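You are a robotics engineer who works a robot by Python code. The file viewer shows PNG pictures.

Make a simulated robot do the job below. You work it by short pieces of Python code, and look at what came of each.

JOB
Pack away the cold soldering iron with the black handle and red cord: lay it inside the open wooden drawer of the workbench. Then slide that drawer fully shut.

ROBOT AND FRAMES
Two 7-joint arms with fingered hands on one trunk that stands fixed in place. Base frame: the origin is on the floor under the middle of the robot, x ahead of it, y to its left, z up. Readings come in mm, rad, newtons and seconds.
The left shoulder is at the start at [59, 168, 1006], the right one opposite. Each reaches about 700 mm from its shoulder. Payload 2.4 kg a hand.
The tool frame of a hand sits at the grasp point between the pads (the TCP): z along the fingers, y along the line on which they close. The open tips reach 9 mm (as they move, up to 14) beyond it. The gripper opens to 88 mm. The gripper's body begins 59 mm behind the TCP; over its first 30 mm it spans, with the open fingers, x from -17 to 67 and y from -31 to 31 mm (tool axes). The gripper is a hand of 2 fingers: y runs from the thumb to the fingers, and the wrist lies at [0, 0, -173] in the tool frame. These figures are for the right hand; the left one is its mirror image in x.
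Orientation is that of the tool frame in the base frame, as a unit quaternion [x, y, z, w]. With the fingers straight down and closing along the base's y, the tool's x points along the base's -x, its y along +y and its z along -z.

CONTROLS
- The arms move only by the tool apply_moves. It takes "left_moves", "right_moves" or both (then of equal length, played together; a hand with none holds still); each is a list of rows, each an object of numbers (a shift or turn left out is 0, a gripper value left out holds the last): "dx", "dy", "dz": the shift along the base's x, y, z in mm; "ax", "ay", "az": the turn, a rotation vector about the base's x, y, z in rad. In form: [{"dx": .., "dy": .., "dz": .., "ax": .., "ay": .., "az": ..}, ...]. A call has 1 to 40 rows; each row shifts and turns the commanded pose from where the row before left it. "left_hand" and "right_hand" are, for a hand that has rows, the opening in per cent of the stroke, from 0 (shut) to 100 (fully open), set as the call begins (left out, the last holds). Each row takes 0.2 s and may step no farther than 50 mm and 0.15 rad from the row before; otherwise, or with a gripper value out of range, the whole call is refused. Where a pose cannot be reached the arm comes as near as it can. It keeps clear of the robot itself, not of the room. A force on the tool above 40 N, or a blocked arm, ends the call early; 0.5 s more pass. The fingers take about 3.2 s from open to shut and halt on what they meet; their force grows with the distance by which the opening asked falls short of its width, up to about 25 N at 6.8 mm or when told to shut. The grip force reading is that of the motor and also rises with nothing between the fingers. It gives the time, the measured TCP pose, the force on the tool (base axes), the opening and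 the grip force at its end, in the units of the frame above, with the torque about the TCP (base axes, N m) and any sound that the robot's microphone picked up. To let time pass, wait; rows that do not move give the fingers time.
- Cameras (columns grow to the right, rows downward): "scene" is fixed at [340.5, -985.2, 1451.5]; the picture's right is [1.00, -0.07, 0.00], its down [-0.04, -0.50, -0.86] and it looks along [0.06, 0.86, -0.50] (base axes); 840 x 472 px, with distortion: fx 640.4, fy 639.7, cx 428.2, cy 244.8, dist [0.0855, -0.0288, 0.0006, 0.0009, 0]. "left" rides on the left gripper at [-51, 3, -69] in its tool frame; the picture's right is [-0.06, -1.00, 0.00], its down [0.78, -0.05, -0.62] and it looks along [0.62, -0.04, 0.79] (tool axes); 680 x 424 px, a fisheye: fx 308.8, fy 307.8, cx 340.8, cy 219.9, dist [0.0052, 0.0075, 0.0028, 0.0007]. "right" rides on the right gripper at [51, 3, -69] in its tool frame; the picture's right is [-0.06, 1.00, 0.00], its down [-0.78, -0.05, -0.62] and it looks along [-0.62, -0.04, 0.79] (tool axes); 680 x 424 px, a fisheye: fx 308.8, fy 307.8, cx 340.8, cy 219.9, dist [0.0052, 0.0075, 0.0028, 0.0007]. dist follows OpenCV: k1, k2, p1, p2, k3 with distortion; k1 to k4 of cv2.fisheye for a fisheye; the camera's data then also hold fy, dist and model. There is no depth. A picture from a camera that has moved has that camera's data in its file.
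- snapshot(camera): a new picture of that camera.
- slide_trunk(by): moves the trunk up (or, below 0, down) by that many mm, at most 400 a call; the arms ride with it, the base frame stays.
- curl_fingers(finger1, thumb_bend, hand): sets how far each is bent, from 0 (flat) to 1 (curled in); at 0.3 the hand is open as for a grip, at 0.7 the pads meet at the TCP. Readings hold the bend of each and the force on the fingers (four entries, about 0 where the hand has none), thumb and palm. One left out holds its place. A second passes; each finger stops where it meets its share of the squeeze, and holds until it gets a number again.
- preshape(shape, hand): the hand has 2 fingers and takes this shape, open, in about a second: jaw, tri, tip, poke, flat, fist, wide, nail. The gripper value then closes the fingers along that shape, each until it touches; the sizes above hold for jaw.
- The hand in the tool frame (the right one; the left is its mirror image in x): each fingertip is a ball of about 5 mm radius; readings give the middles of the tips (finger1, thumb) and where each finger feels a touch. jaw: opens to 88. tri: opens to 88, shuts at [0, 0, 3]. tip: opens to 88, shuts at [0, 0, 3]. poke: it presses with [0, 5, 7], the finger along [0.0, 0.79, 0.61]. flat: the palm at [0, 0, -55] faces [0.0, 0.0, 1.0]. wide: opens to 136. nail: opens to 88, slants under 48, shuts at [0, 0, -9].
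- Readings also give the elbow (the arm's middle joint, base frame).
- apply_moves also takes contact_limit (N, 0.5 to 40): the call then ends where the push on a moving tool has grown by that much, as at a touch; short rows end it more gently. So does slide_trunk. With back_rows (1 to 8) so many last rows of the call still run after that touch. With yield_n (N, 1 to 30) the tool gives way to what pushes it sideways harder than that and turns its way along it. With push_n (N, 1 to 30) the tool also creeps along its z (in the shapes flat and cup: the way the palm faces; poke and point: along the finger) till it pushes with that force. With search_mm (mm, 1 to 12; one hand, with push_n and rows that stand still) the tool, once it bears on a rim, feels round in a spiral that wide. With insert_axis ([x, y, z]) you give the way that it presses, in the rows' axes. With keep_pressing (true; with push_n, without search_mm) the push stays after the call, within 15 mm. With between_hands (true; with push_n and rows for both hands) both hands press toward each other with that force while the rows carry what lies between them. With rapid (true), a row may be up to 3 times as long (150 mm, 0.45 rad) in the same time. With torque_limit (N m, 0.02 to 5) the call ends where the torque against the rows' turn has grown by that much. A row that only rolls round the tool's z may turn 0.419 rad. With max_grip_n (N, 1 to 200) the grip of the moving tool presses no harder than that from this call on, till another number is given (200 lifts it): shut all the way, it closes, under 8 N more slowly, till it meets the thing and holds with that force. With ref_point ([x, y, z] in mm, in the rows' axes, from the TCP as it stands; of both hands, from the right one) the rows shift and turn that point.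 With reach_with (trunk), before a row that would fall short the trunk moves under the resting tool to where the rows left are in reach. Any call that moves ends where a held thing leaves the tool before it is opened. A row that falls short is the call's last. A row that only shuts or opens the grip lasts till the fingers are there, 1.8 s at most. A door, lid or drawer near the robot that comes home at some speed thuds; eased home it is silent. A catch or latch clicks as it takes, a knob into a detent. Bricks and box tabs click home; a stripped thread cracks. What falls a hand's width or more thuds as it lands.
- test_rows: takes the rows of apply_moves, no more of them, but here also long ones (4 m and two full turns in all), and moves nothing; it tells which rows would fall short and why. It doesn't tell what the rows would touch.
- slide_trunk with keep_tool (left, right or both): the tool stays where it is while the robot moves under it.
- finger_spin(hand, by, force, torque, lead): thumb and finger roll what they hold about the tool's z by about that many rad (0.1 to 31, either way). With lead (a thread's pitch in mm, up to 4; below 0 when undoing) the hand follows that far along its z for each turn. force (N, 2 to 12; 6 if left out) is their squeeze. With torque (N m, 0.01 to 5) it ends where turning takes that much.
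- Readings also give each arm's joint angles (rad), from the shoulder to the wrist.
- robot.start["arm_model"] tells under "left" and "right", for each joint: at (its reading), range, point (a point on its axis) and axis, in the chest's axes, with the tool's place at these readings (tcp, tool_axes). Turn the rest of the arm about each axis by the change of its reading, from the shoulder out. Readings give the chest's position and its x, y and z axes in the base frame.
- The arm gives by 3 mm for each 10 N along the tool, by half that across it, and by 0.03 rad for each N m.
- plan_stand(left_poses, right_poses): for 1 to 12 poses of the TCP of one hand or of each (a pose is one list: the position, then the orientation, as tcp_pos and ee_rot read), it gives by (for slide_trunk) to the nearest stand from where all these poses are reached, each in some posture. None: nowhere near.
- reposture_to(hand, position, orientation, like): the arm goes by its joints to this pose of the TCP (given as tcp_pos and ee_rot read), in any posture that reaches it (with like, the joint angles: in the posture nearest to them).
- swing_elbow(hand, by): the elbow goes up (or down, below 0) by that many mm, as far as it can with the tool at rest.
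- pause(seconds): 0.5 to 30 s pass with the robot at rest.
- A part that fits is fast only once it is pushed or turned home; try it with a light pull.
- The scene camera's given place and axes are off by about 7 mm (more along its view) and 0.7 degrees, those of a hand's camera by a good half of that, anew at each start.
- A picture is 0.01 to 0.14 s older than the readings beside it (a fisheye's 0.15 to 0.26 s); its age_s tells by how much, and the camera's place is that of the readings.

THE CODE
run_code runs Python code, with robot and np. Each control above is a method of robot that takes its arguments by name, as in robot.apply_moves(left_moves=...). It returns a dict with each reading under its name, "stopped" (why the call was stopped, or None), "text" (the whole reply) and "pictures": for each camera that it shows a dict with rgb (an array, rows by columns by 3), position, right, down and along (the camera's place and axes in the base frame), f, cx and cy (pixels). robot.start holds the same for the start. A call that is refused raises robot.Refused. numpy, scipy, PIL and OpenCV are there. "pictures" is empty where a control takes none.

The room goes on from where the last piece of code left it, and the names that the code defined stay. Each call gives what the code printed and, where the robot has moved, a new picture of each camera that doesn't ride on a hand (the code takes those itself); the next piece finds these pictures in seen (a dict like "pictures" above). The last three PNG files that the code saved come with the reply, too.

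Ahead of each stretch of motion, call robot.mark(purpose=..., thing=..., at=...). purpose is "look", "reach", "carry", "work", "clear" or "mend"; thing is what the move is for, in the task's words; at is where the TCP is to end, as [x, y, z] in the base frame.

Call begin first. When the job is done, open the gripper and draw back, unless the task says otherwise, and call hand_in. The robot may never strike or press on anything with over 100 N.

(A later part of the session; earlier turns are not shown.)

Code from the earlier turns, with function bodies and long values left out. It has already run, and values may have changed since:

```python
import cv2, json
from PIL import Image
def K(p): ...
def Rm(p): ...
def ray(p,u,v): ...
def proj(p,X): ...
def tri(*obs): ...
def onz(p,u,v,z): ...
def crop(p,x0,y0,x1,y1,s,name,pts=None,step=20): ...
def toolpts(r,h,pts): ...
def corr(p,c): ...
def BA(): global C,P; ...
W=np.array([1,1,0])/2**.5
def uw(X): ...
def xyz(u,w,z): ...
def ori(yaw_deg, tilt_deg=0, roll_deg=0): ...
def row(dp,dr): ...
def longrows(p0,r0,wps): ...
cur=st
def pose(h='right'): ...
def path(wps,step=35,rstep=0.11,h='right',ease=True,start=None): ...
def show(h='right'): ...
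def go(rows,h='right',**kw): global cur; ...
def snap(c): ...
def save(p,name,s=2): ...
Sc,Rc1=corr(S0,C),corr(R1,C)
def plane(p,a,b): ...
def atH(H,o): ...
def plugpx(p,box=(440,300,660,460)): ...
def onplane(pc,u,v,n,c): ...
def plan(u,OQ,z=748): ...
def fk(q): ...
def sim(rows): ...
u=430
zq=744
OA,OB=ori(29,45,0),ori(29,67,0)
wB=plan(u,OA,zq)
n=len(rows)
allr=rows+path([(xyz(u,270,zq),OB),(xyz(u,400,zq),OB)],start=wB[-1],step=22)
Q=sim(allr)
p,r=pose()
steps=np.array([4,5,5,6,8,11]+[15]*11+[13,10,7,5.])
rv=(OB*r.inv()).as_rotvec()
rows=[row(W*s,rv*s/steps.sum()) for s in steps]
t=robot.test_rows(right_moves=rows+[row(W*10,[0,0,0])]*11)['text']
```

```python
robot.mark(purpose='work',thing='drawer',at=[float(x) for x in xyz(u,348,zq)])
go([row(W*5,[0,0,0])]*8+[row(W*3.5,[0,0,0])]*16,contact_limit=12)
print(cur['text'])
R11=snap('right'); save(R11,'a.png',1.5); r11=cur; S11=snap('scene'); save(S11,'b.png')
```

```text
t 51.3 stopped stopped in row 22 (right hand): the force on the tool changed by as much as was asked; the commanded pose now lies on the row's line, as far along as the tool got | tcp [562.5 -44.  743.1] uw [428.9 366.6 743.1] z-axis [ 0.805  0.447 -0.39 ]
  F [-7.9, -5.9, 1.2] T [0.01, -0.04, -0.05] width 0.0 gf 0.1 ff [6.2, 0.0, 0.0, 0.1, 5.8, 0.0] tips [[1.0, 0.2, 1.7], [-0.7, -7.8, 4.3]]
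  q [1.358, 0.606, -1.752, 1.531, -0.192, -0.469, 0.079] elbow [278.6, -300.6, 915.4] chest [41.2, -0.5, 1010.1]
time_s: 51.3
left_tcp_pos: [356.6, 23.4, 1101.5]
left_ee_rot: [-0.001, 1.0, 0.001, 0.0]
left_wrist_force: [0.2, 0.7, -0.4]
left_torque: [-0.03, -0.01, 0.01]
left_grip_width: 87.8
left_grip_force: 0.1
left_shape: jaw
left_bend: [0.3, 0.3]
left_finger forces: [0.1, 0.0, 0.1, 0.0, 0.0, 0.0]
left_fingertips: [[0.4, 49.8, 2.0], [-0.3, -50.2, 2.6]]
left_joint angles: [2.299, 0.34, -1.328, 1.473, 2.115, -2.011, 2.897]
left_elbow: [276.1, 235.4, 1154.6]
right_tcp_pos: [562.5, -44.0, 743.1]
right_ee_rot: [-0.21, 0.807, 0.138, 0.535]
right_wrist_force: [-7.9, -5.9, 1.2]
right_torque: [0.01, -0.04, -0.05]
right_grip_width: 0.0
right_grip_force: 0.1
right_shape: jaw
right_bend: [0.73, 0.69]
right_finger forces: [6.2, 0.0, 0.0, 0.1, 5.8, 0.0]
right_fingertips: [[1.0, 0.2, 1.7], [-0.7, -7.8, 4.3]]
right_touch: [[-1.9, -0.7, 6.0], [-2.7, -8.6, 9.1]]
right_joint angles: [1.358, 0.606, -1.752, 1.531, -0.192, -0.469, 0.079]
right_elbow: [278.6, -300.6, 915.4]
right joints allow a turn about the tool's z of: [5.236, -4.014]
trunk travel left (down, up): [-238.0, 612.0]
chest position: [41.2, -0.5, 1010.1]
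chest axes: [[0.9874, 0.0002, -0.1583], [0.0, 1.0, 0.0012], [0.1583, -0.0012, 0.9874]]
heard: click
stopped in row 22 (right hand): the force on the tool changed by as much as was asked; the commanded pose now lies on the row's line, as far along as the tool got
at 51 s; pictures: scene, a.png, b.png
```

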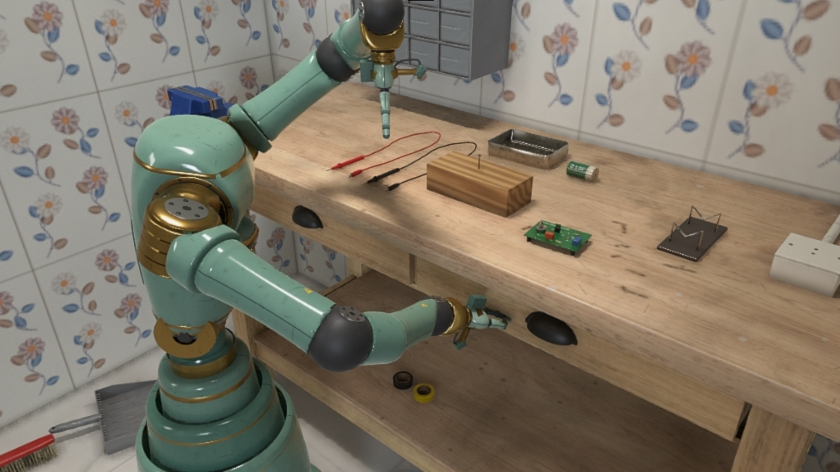

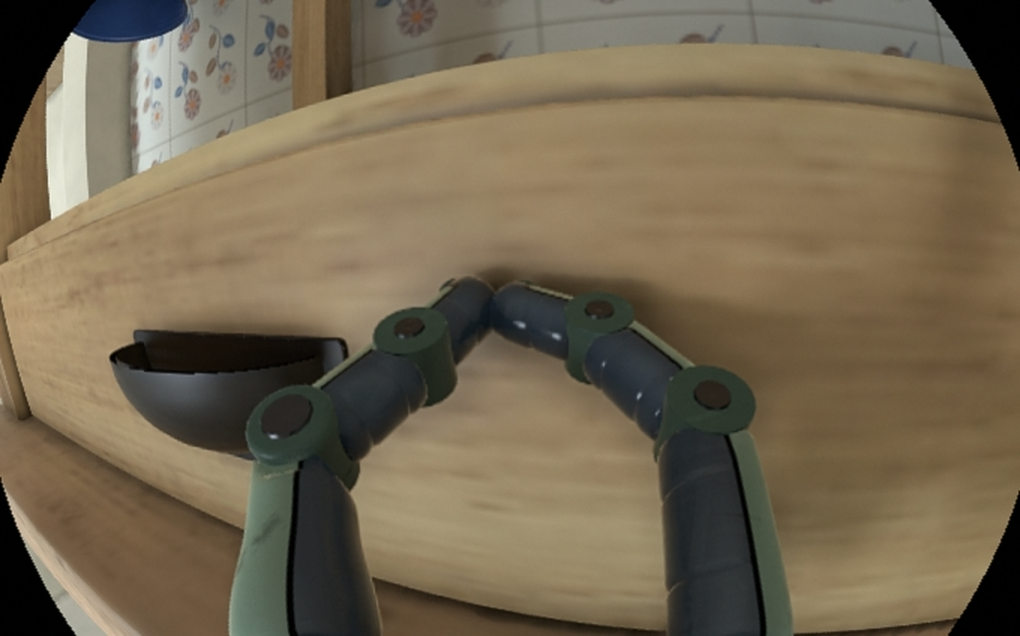

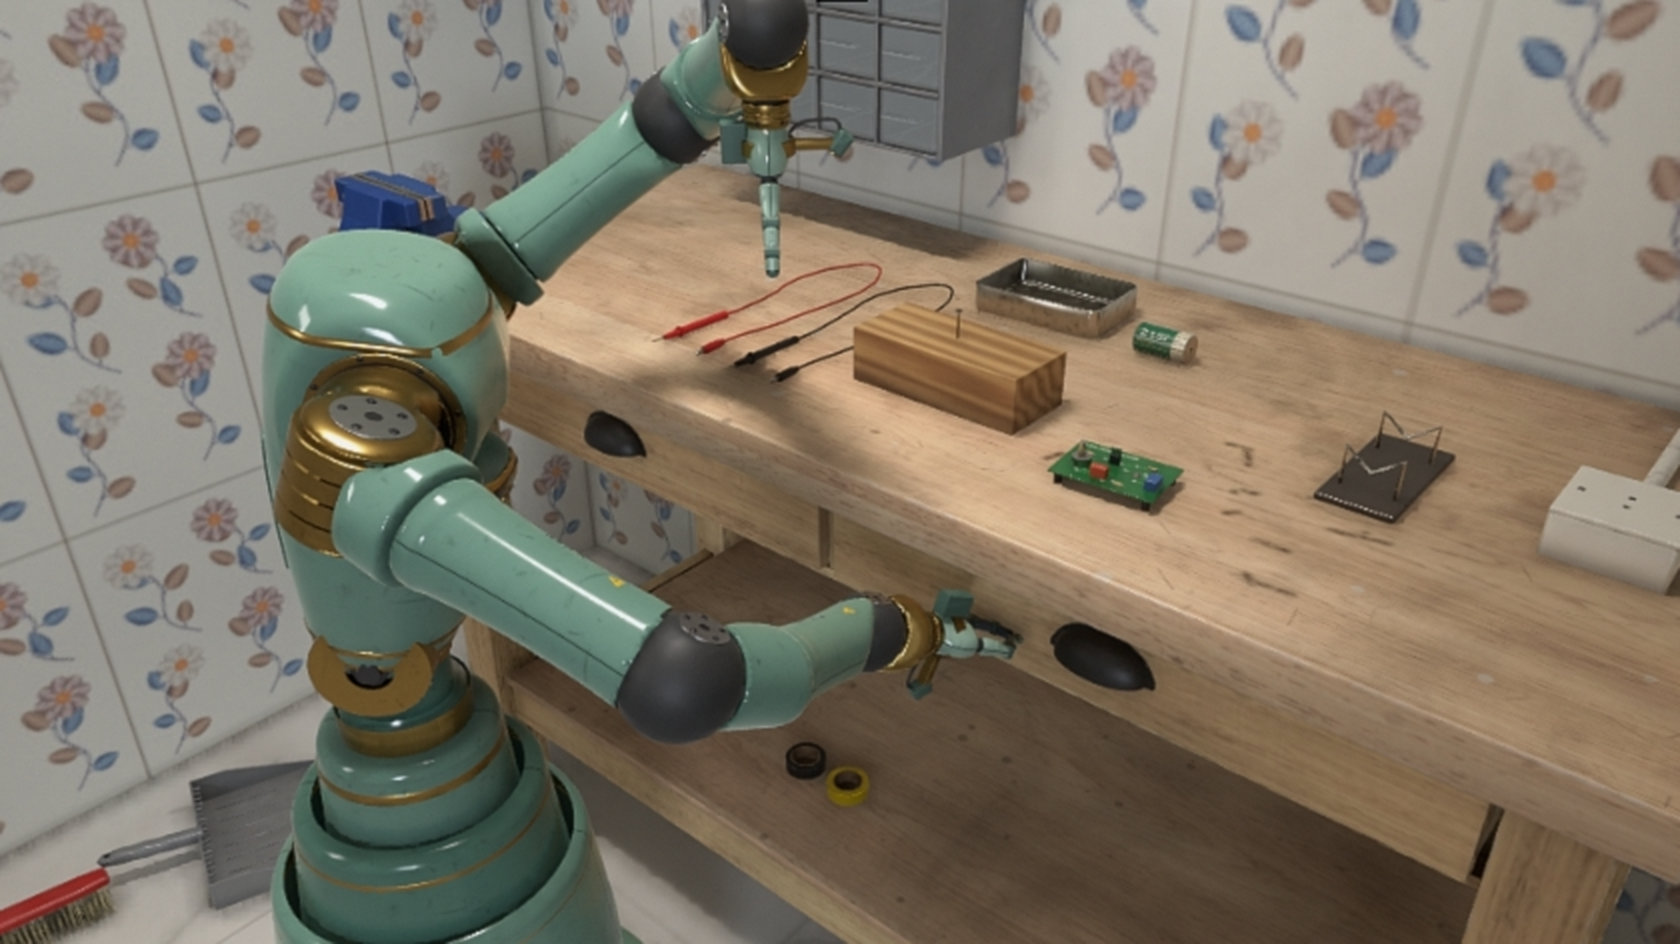

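```python
p,r=pose()
tgt=xyz(429,200,790)
rows=path([(xyz(429,290,746),r),(tgt,r)],step=32)
print(robot.test_rows(right_moves=rows)['text'])
robot.mark(purpose='clear',thing='drawer',at=[float(x) for x in tgt])
go(rows,right_hand=100); print([l for l in cur['text'].split('\n') if 'hear' in l.lower()])
R12=snap('right'); save(R12,'a.png',2); S12=snap('scene'); save(S12,'b.png')
im=np.vstack([S11['rgb'][235:365,380:600],S12['rgb'][235:365,380:600]]); Image.fromarray(cv2.resize(im,None,fx=4,fy=4,interpolation=cv2.INTER_CUBIC)).save('c.png')
print('pull ends',uw(onz(Sc,576.5,344,752)),uw(onz(Sc,322.3,228,752)))
```

```text
every row is in reach
right fingertips at the last pose, as now bent (base frame): [[450.0, -160.0, 790.0], [455.0, -166.0, 789.0]]
t 53.5 stopped None | tcp [ 448.3 -160.2  790.4] uw [430.3 203.7 790.4] z-axis [ 0.805  0.447 -0.39 ]
  F [-0.7, -0.5, -0.6] T [0.0, 0.0, -0.02] width 87.8 gf 0.0 ff [0.1, 0.0, 0.0, 0.0, 0.0, 0.1] tips [[-0.3, 50.2, 3.8], [0.0, -49.5, 2.8]]
  q [1.332, 1.248, -1.731, 2.155, -0.258, -0.457, 0.016] elbow [160.5, -415.7, 960.4] chest [44.5, -2.8, 1009.1]
[]
pull ends [573.5 376.7 752. ] [-73.  373.4 752. ]
at 53 s; pictures: scene, a.png, b.png, c.png
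```

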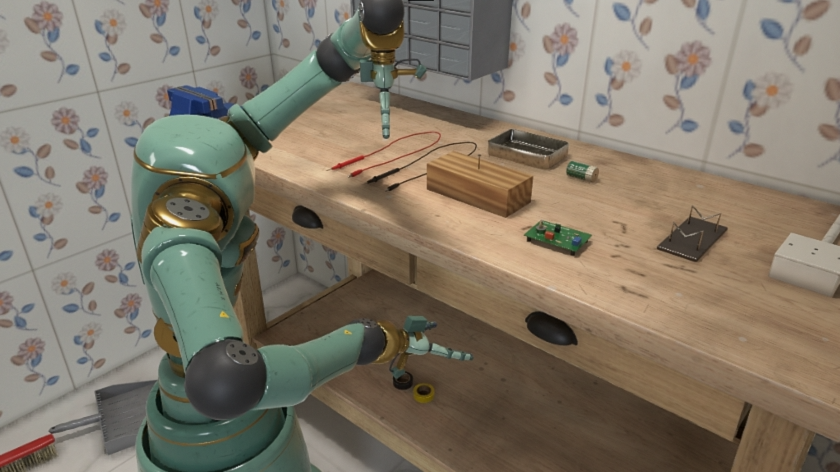

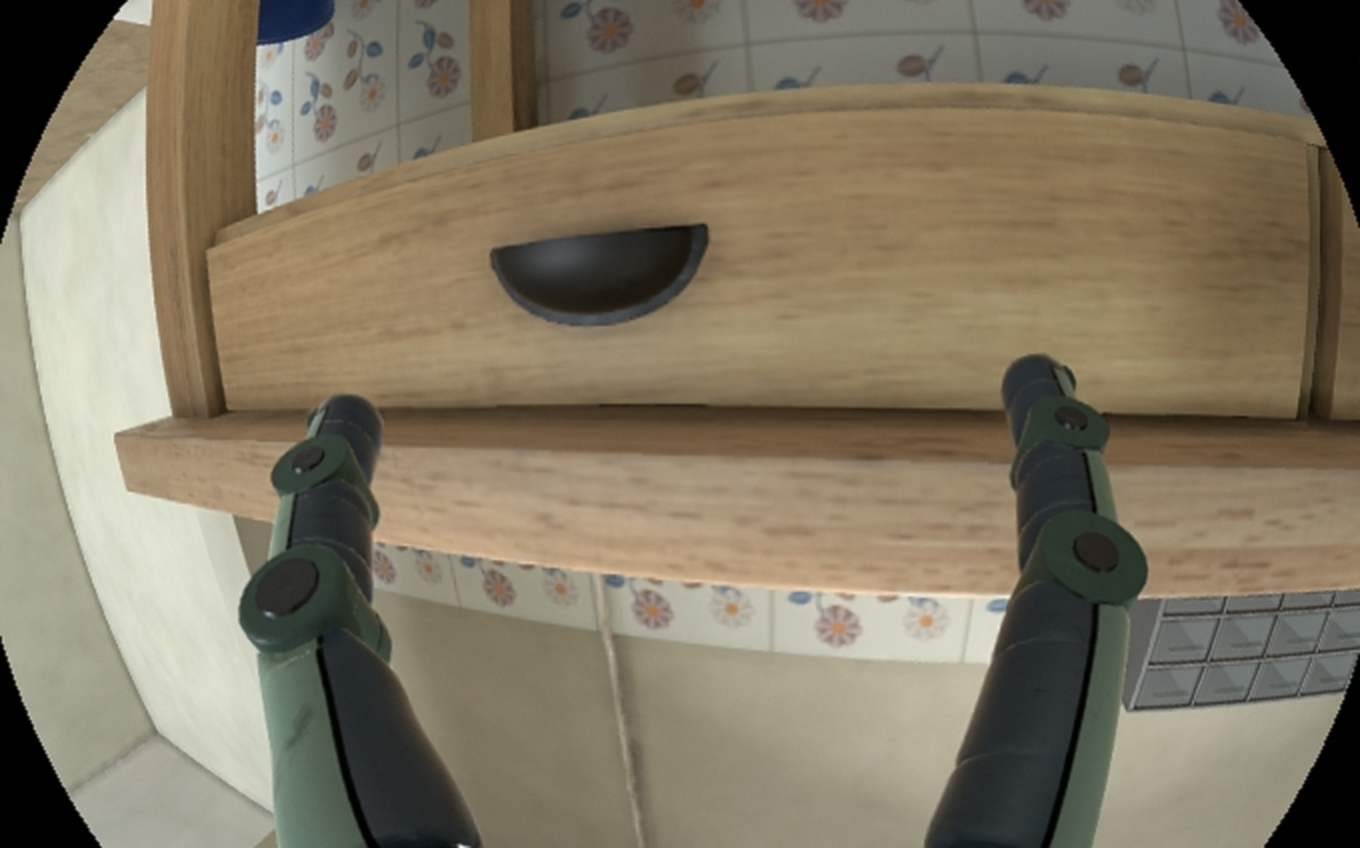

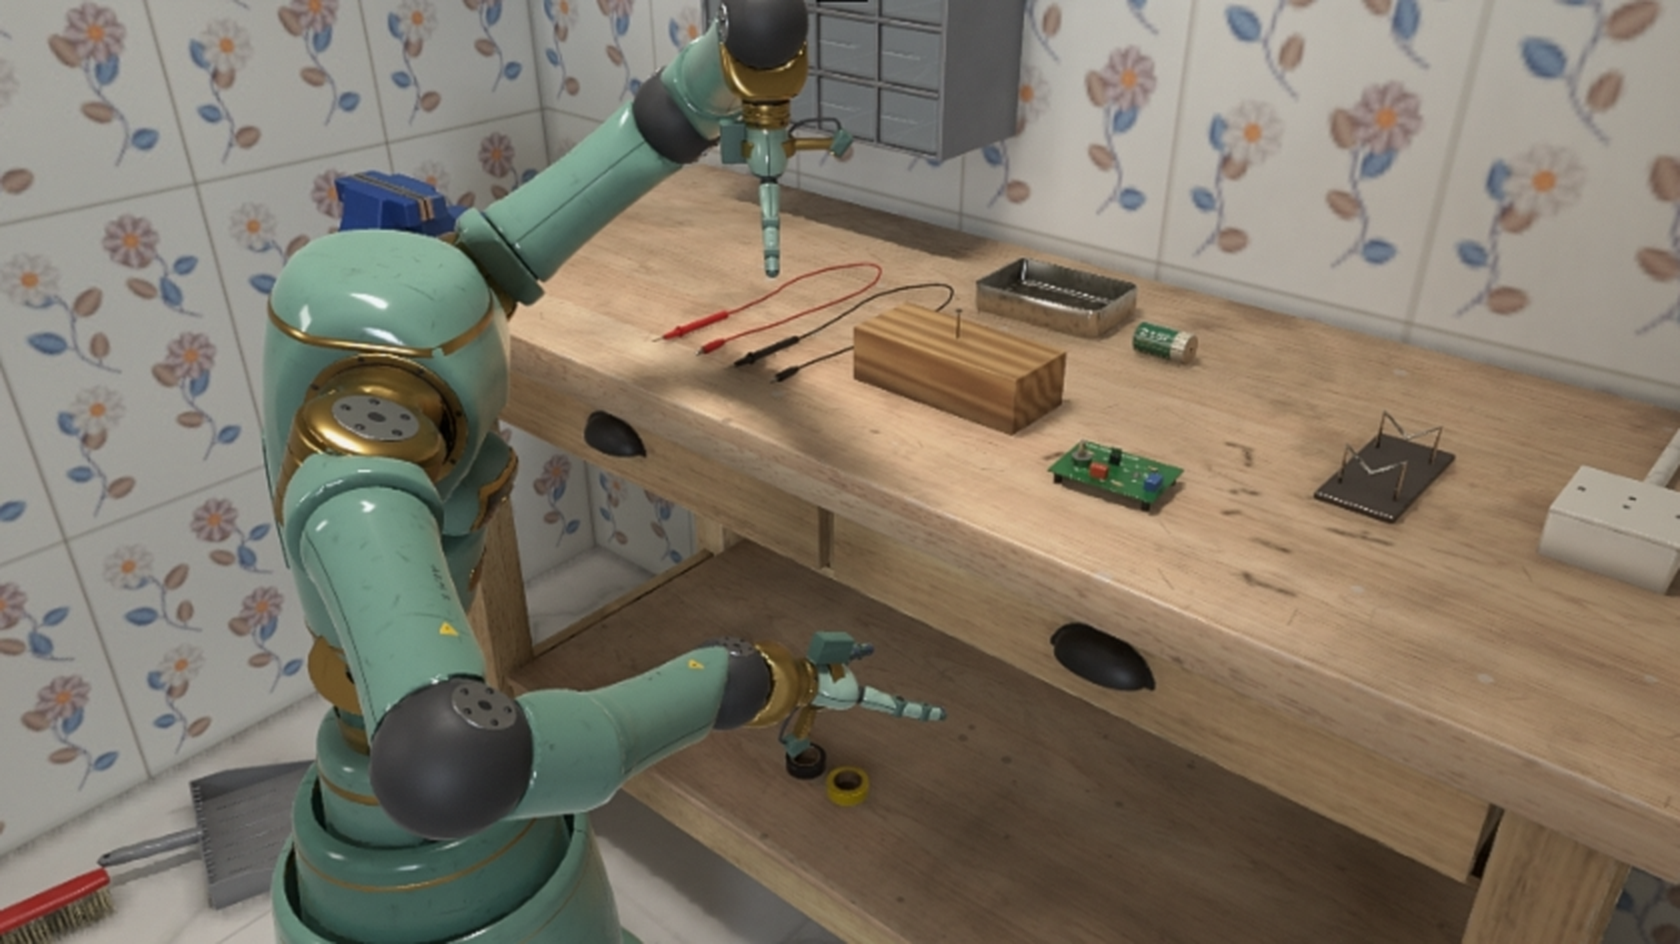

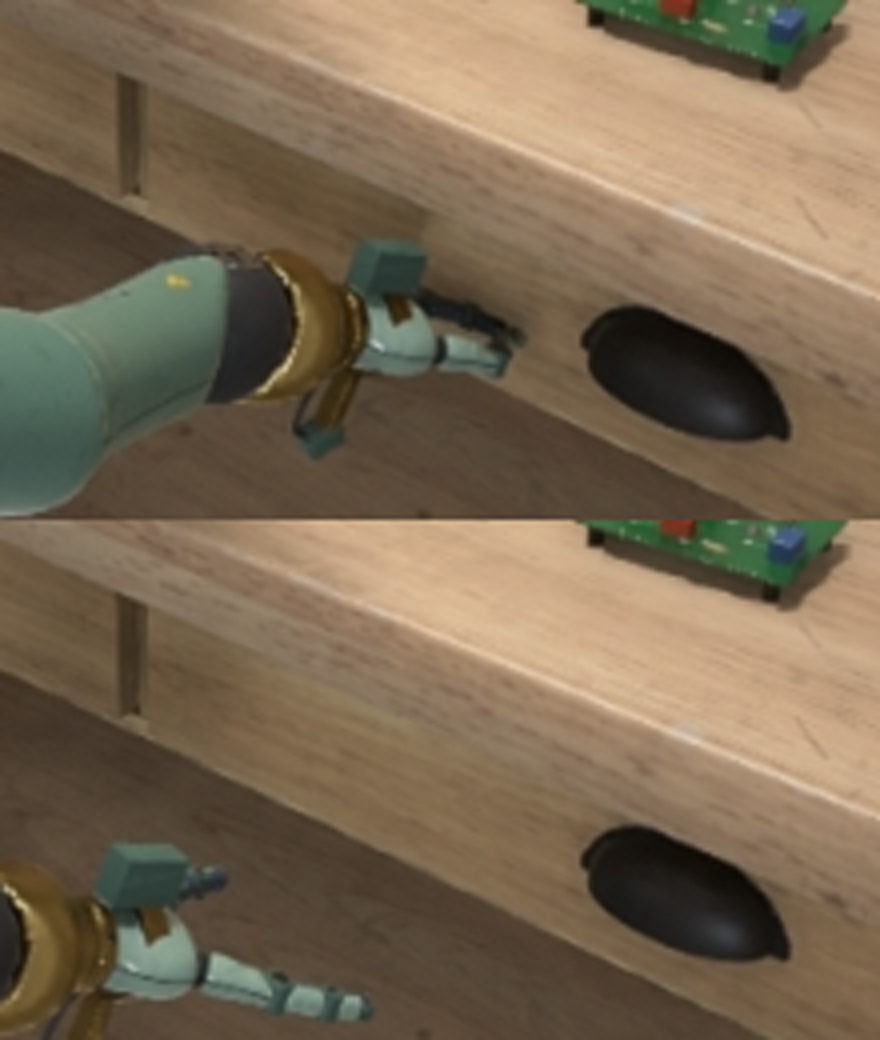

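Request:
hand_in()

```text
Handed in.
```

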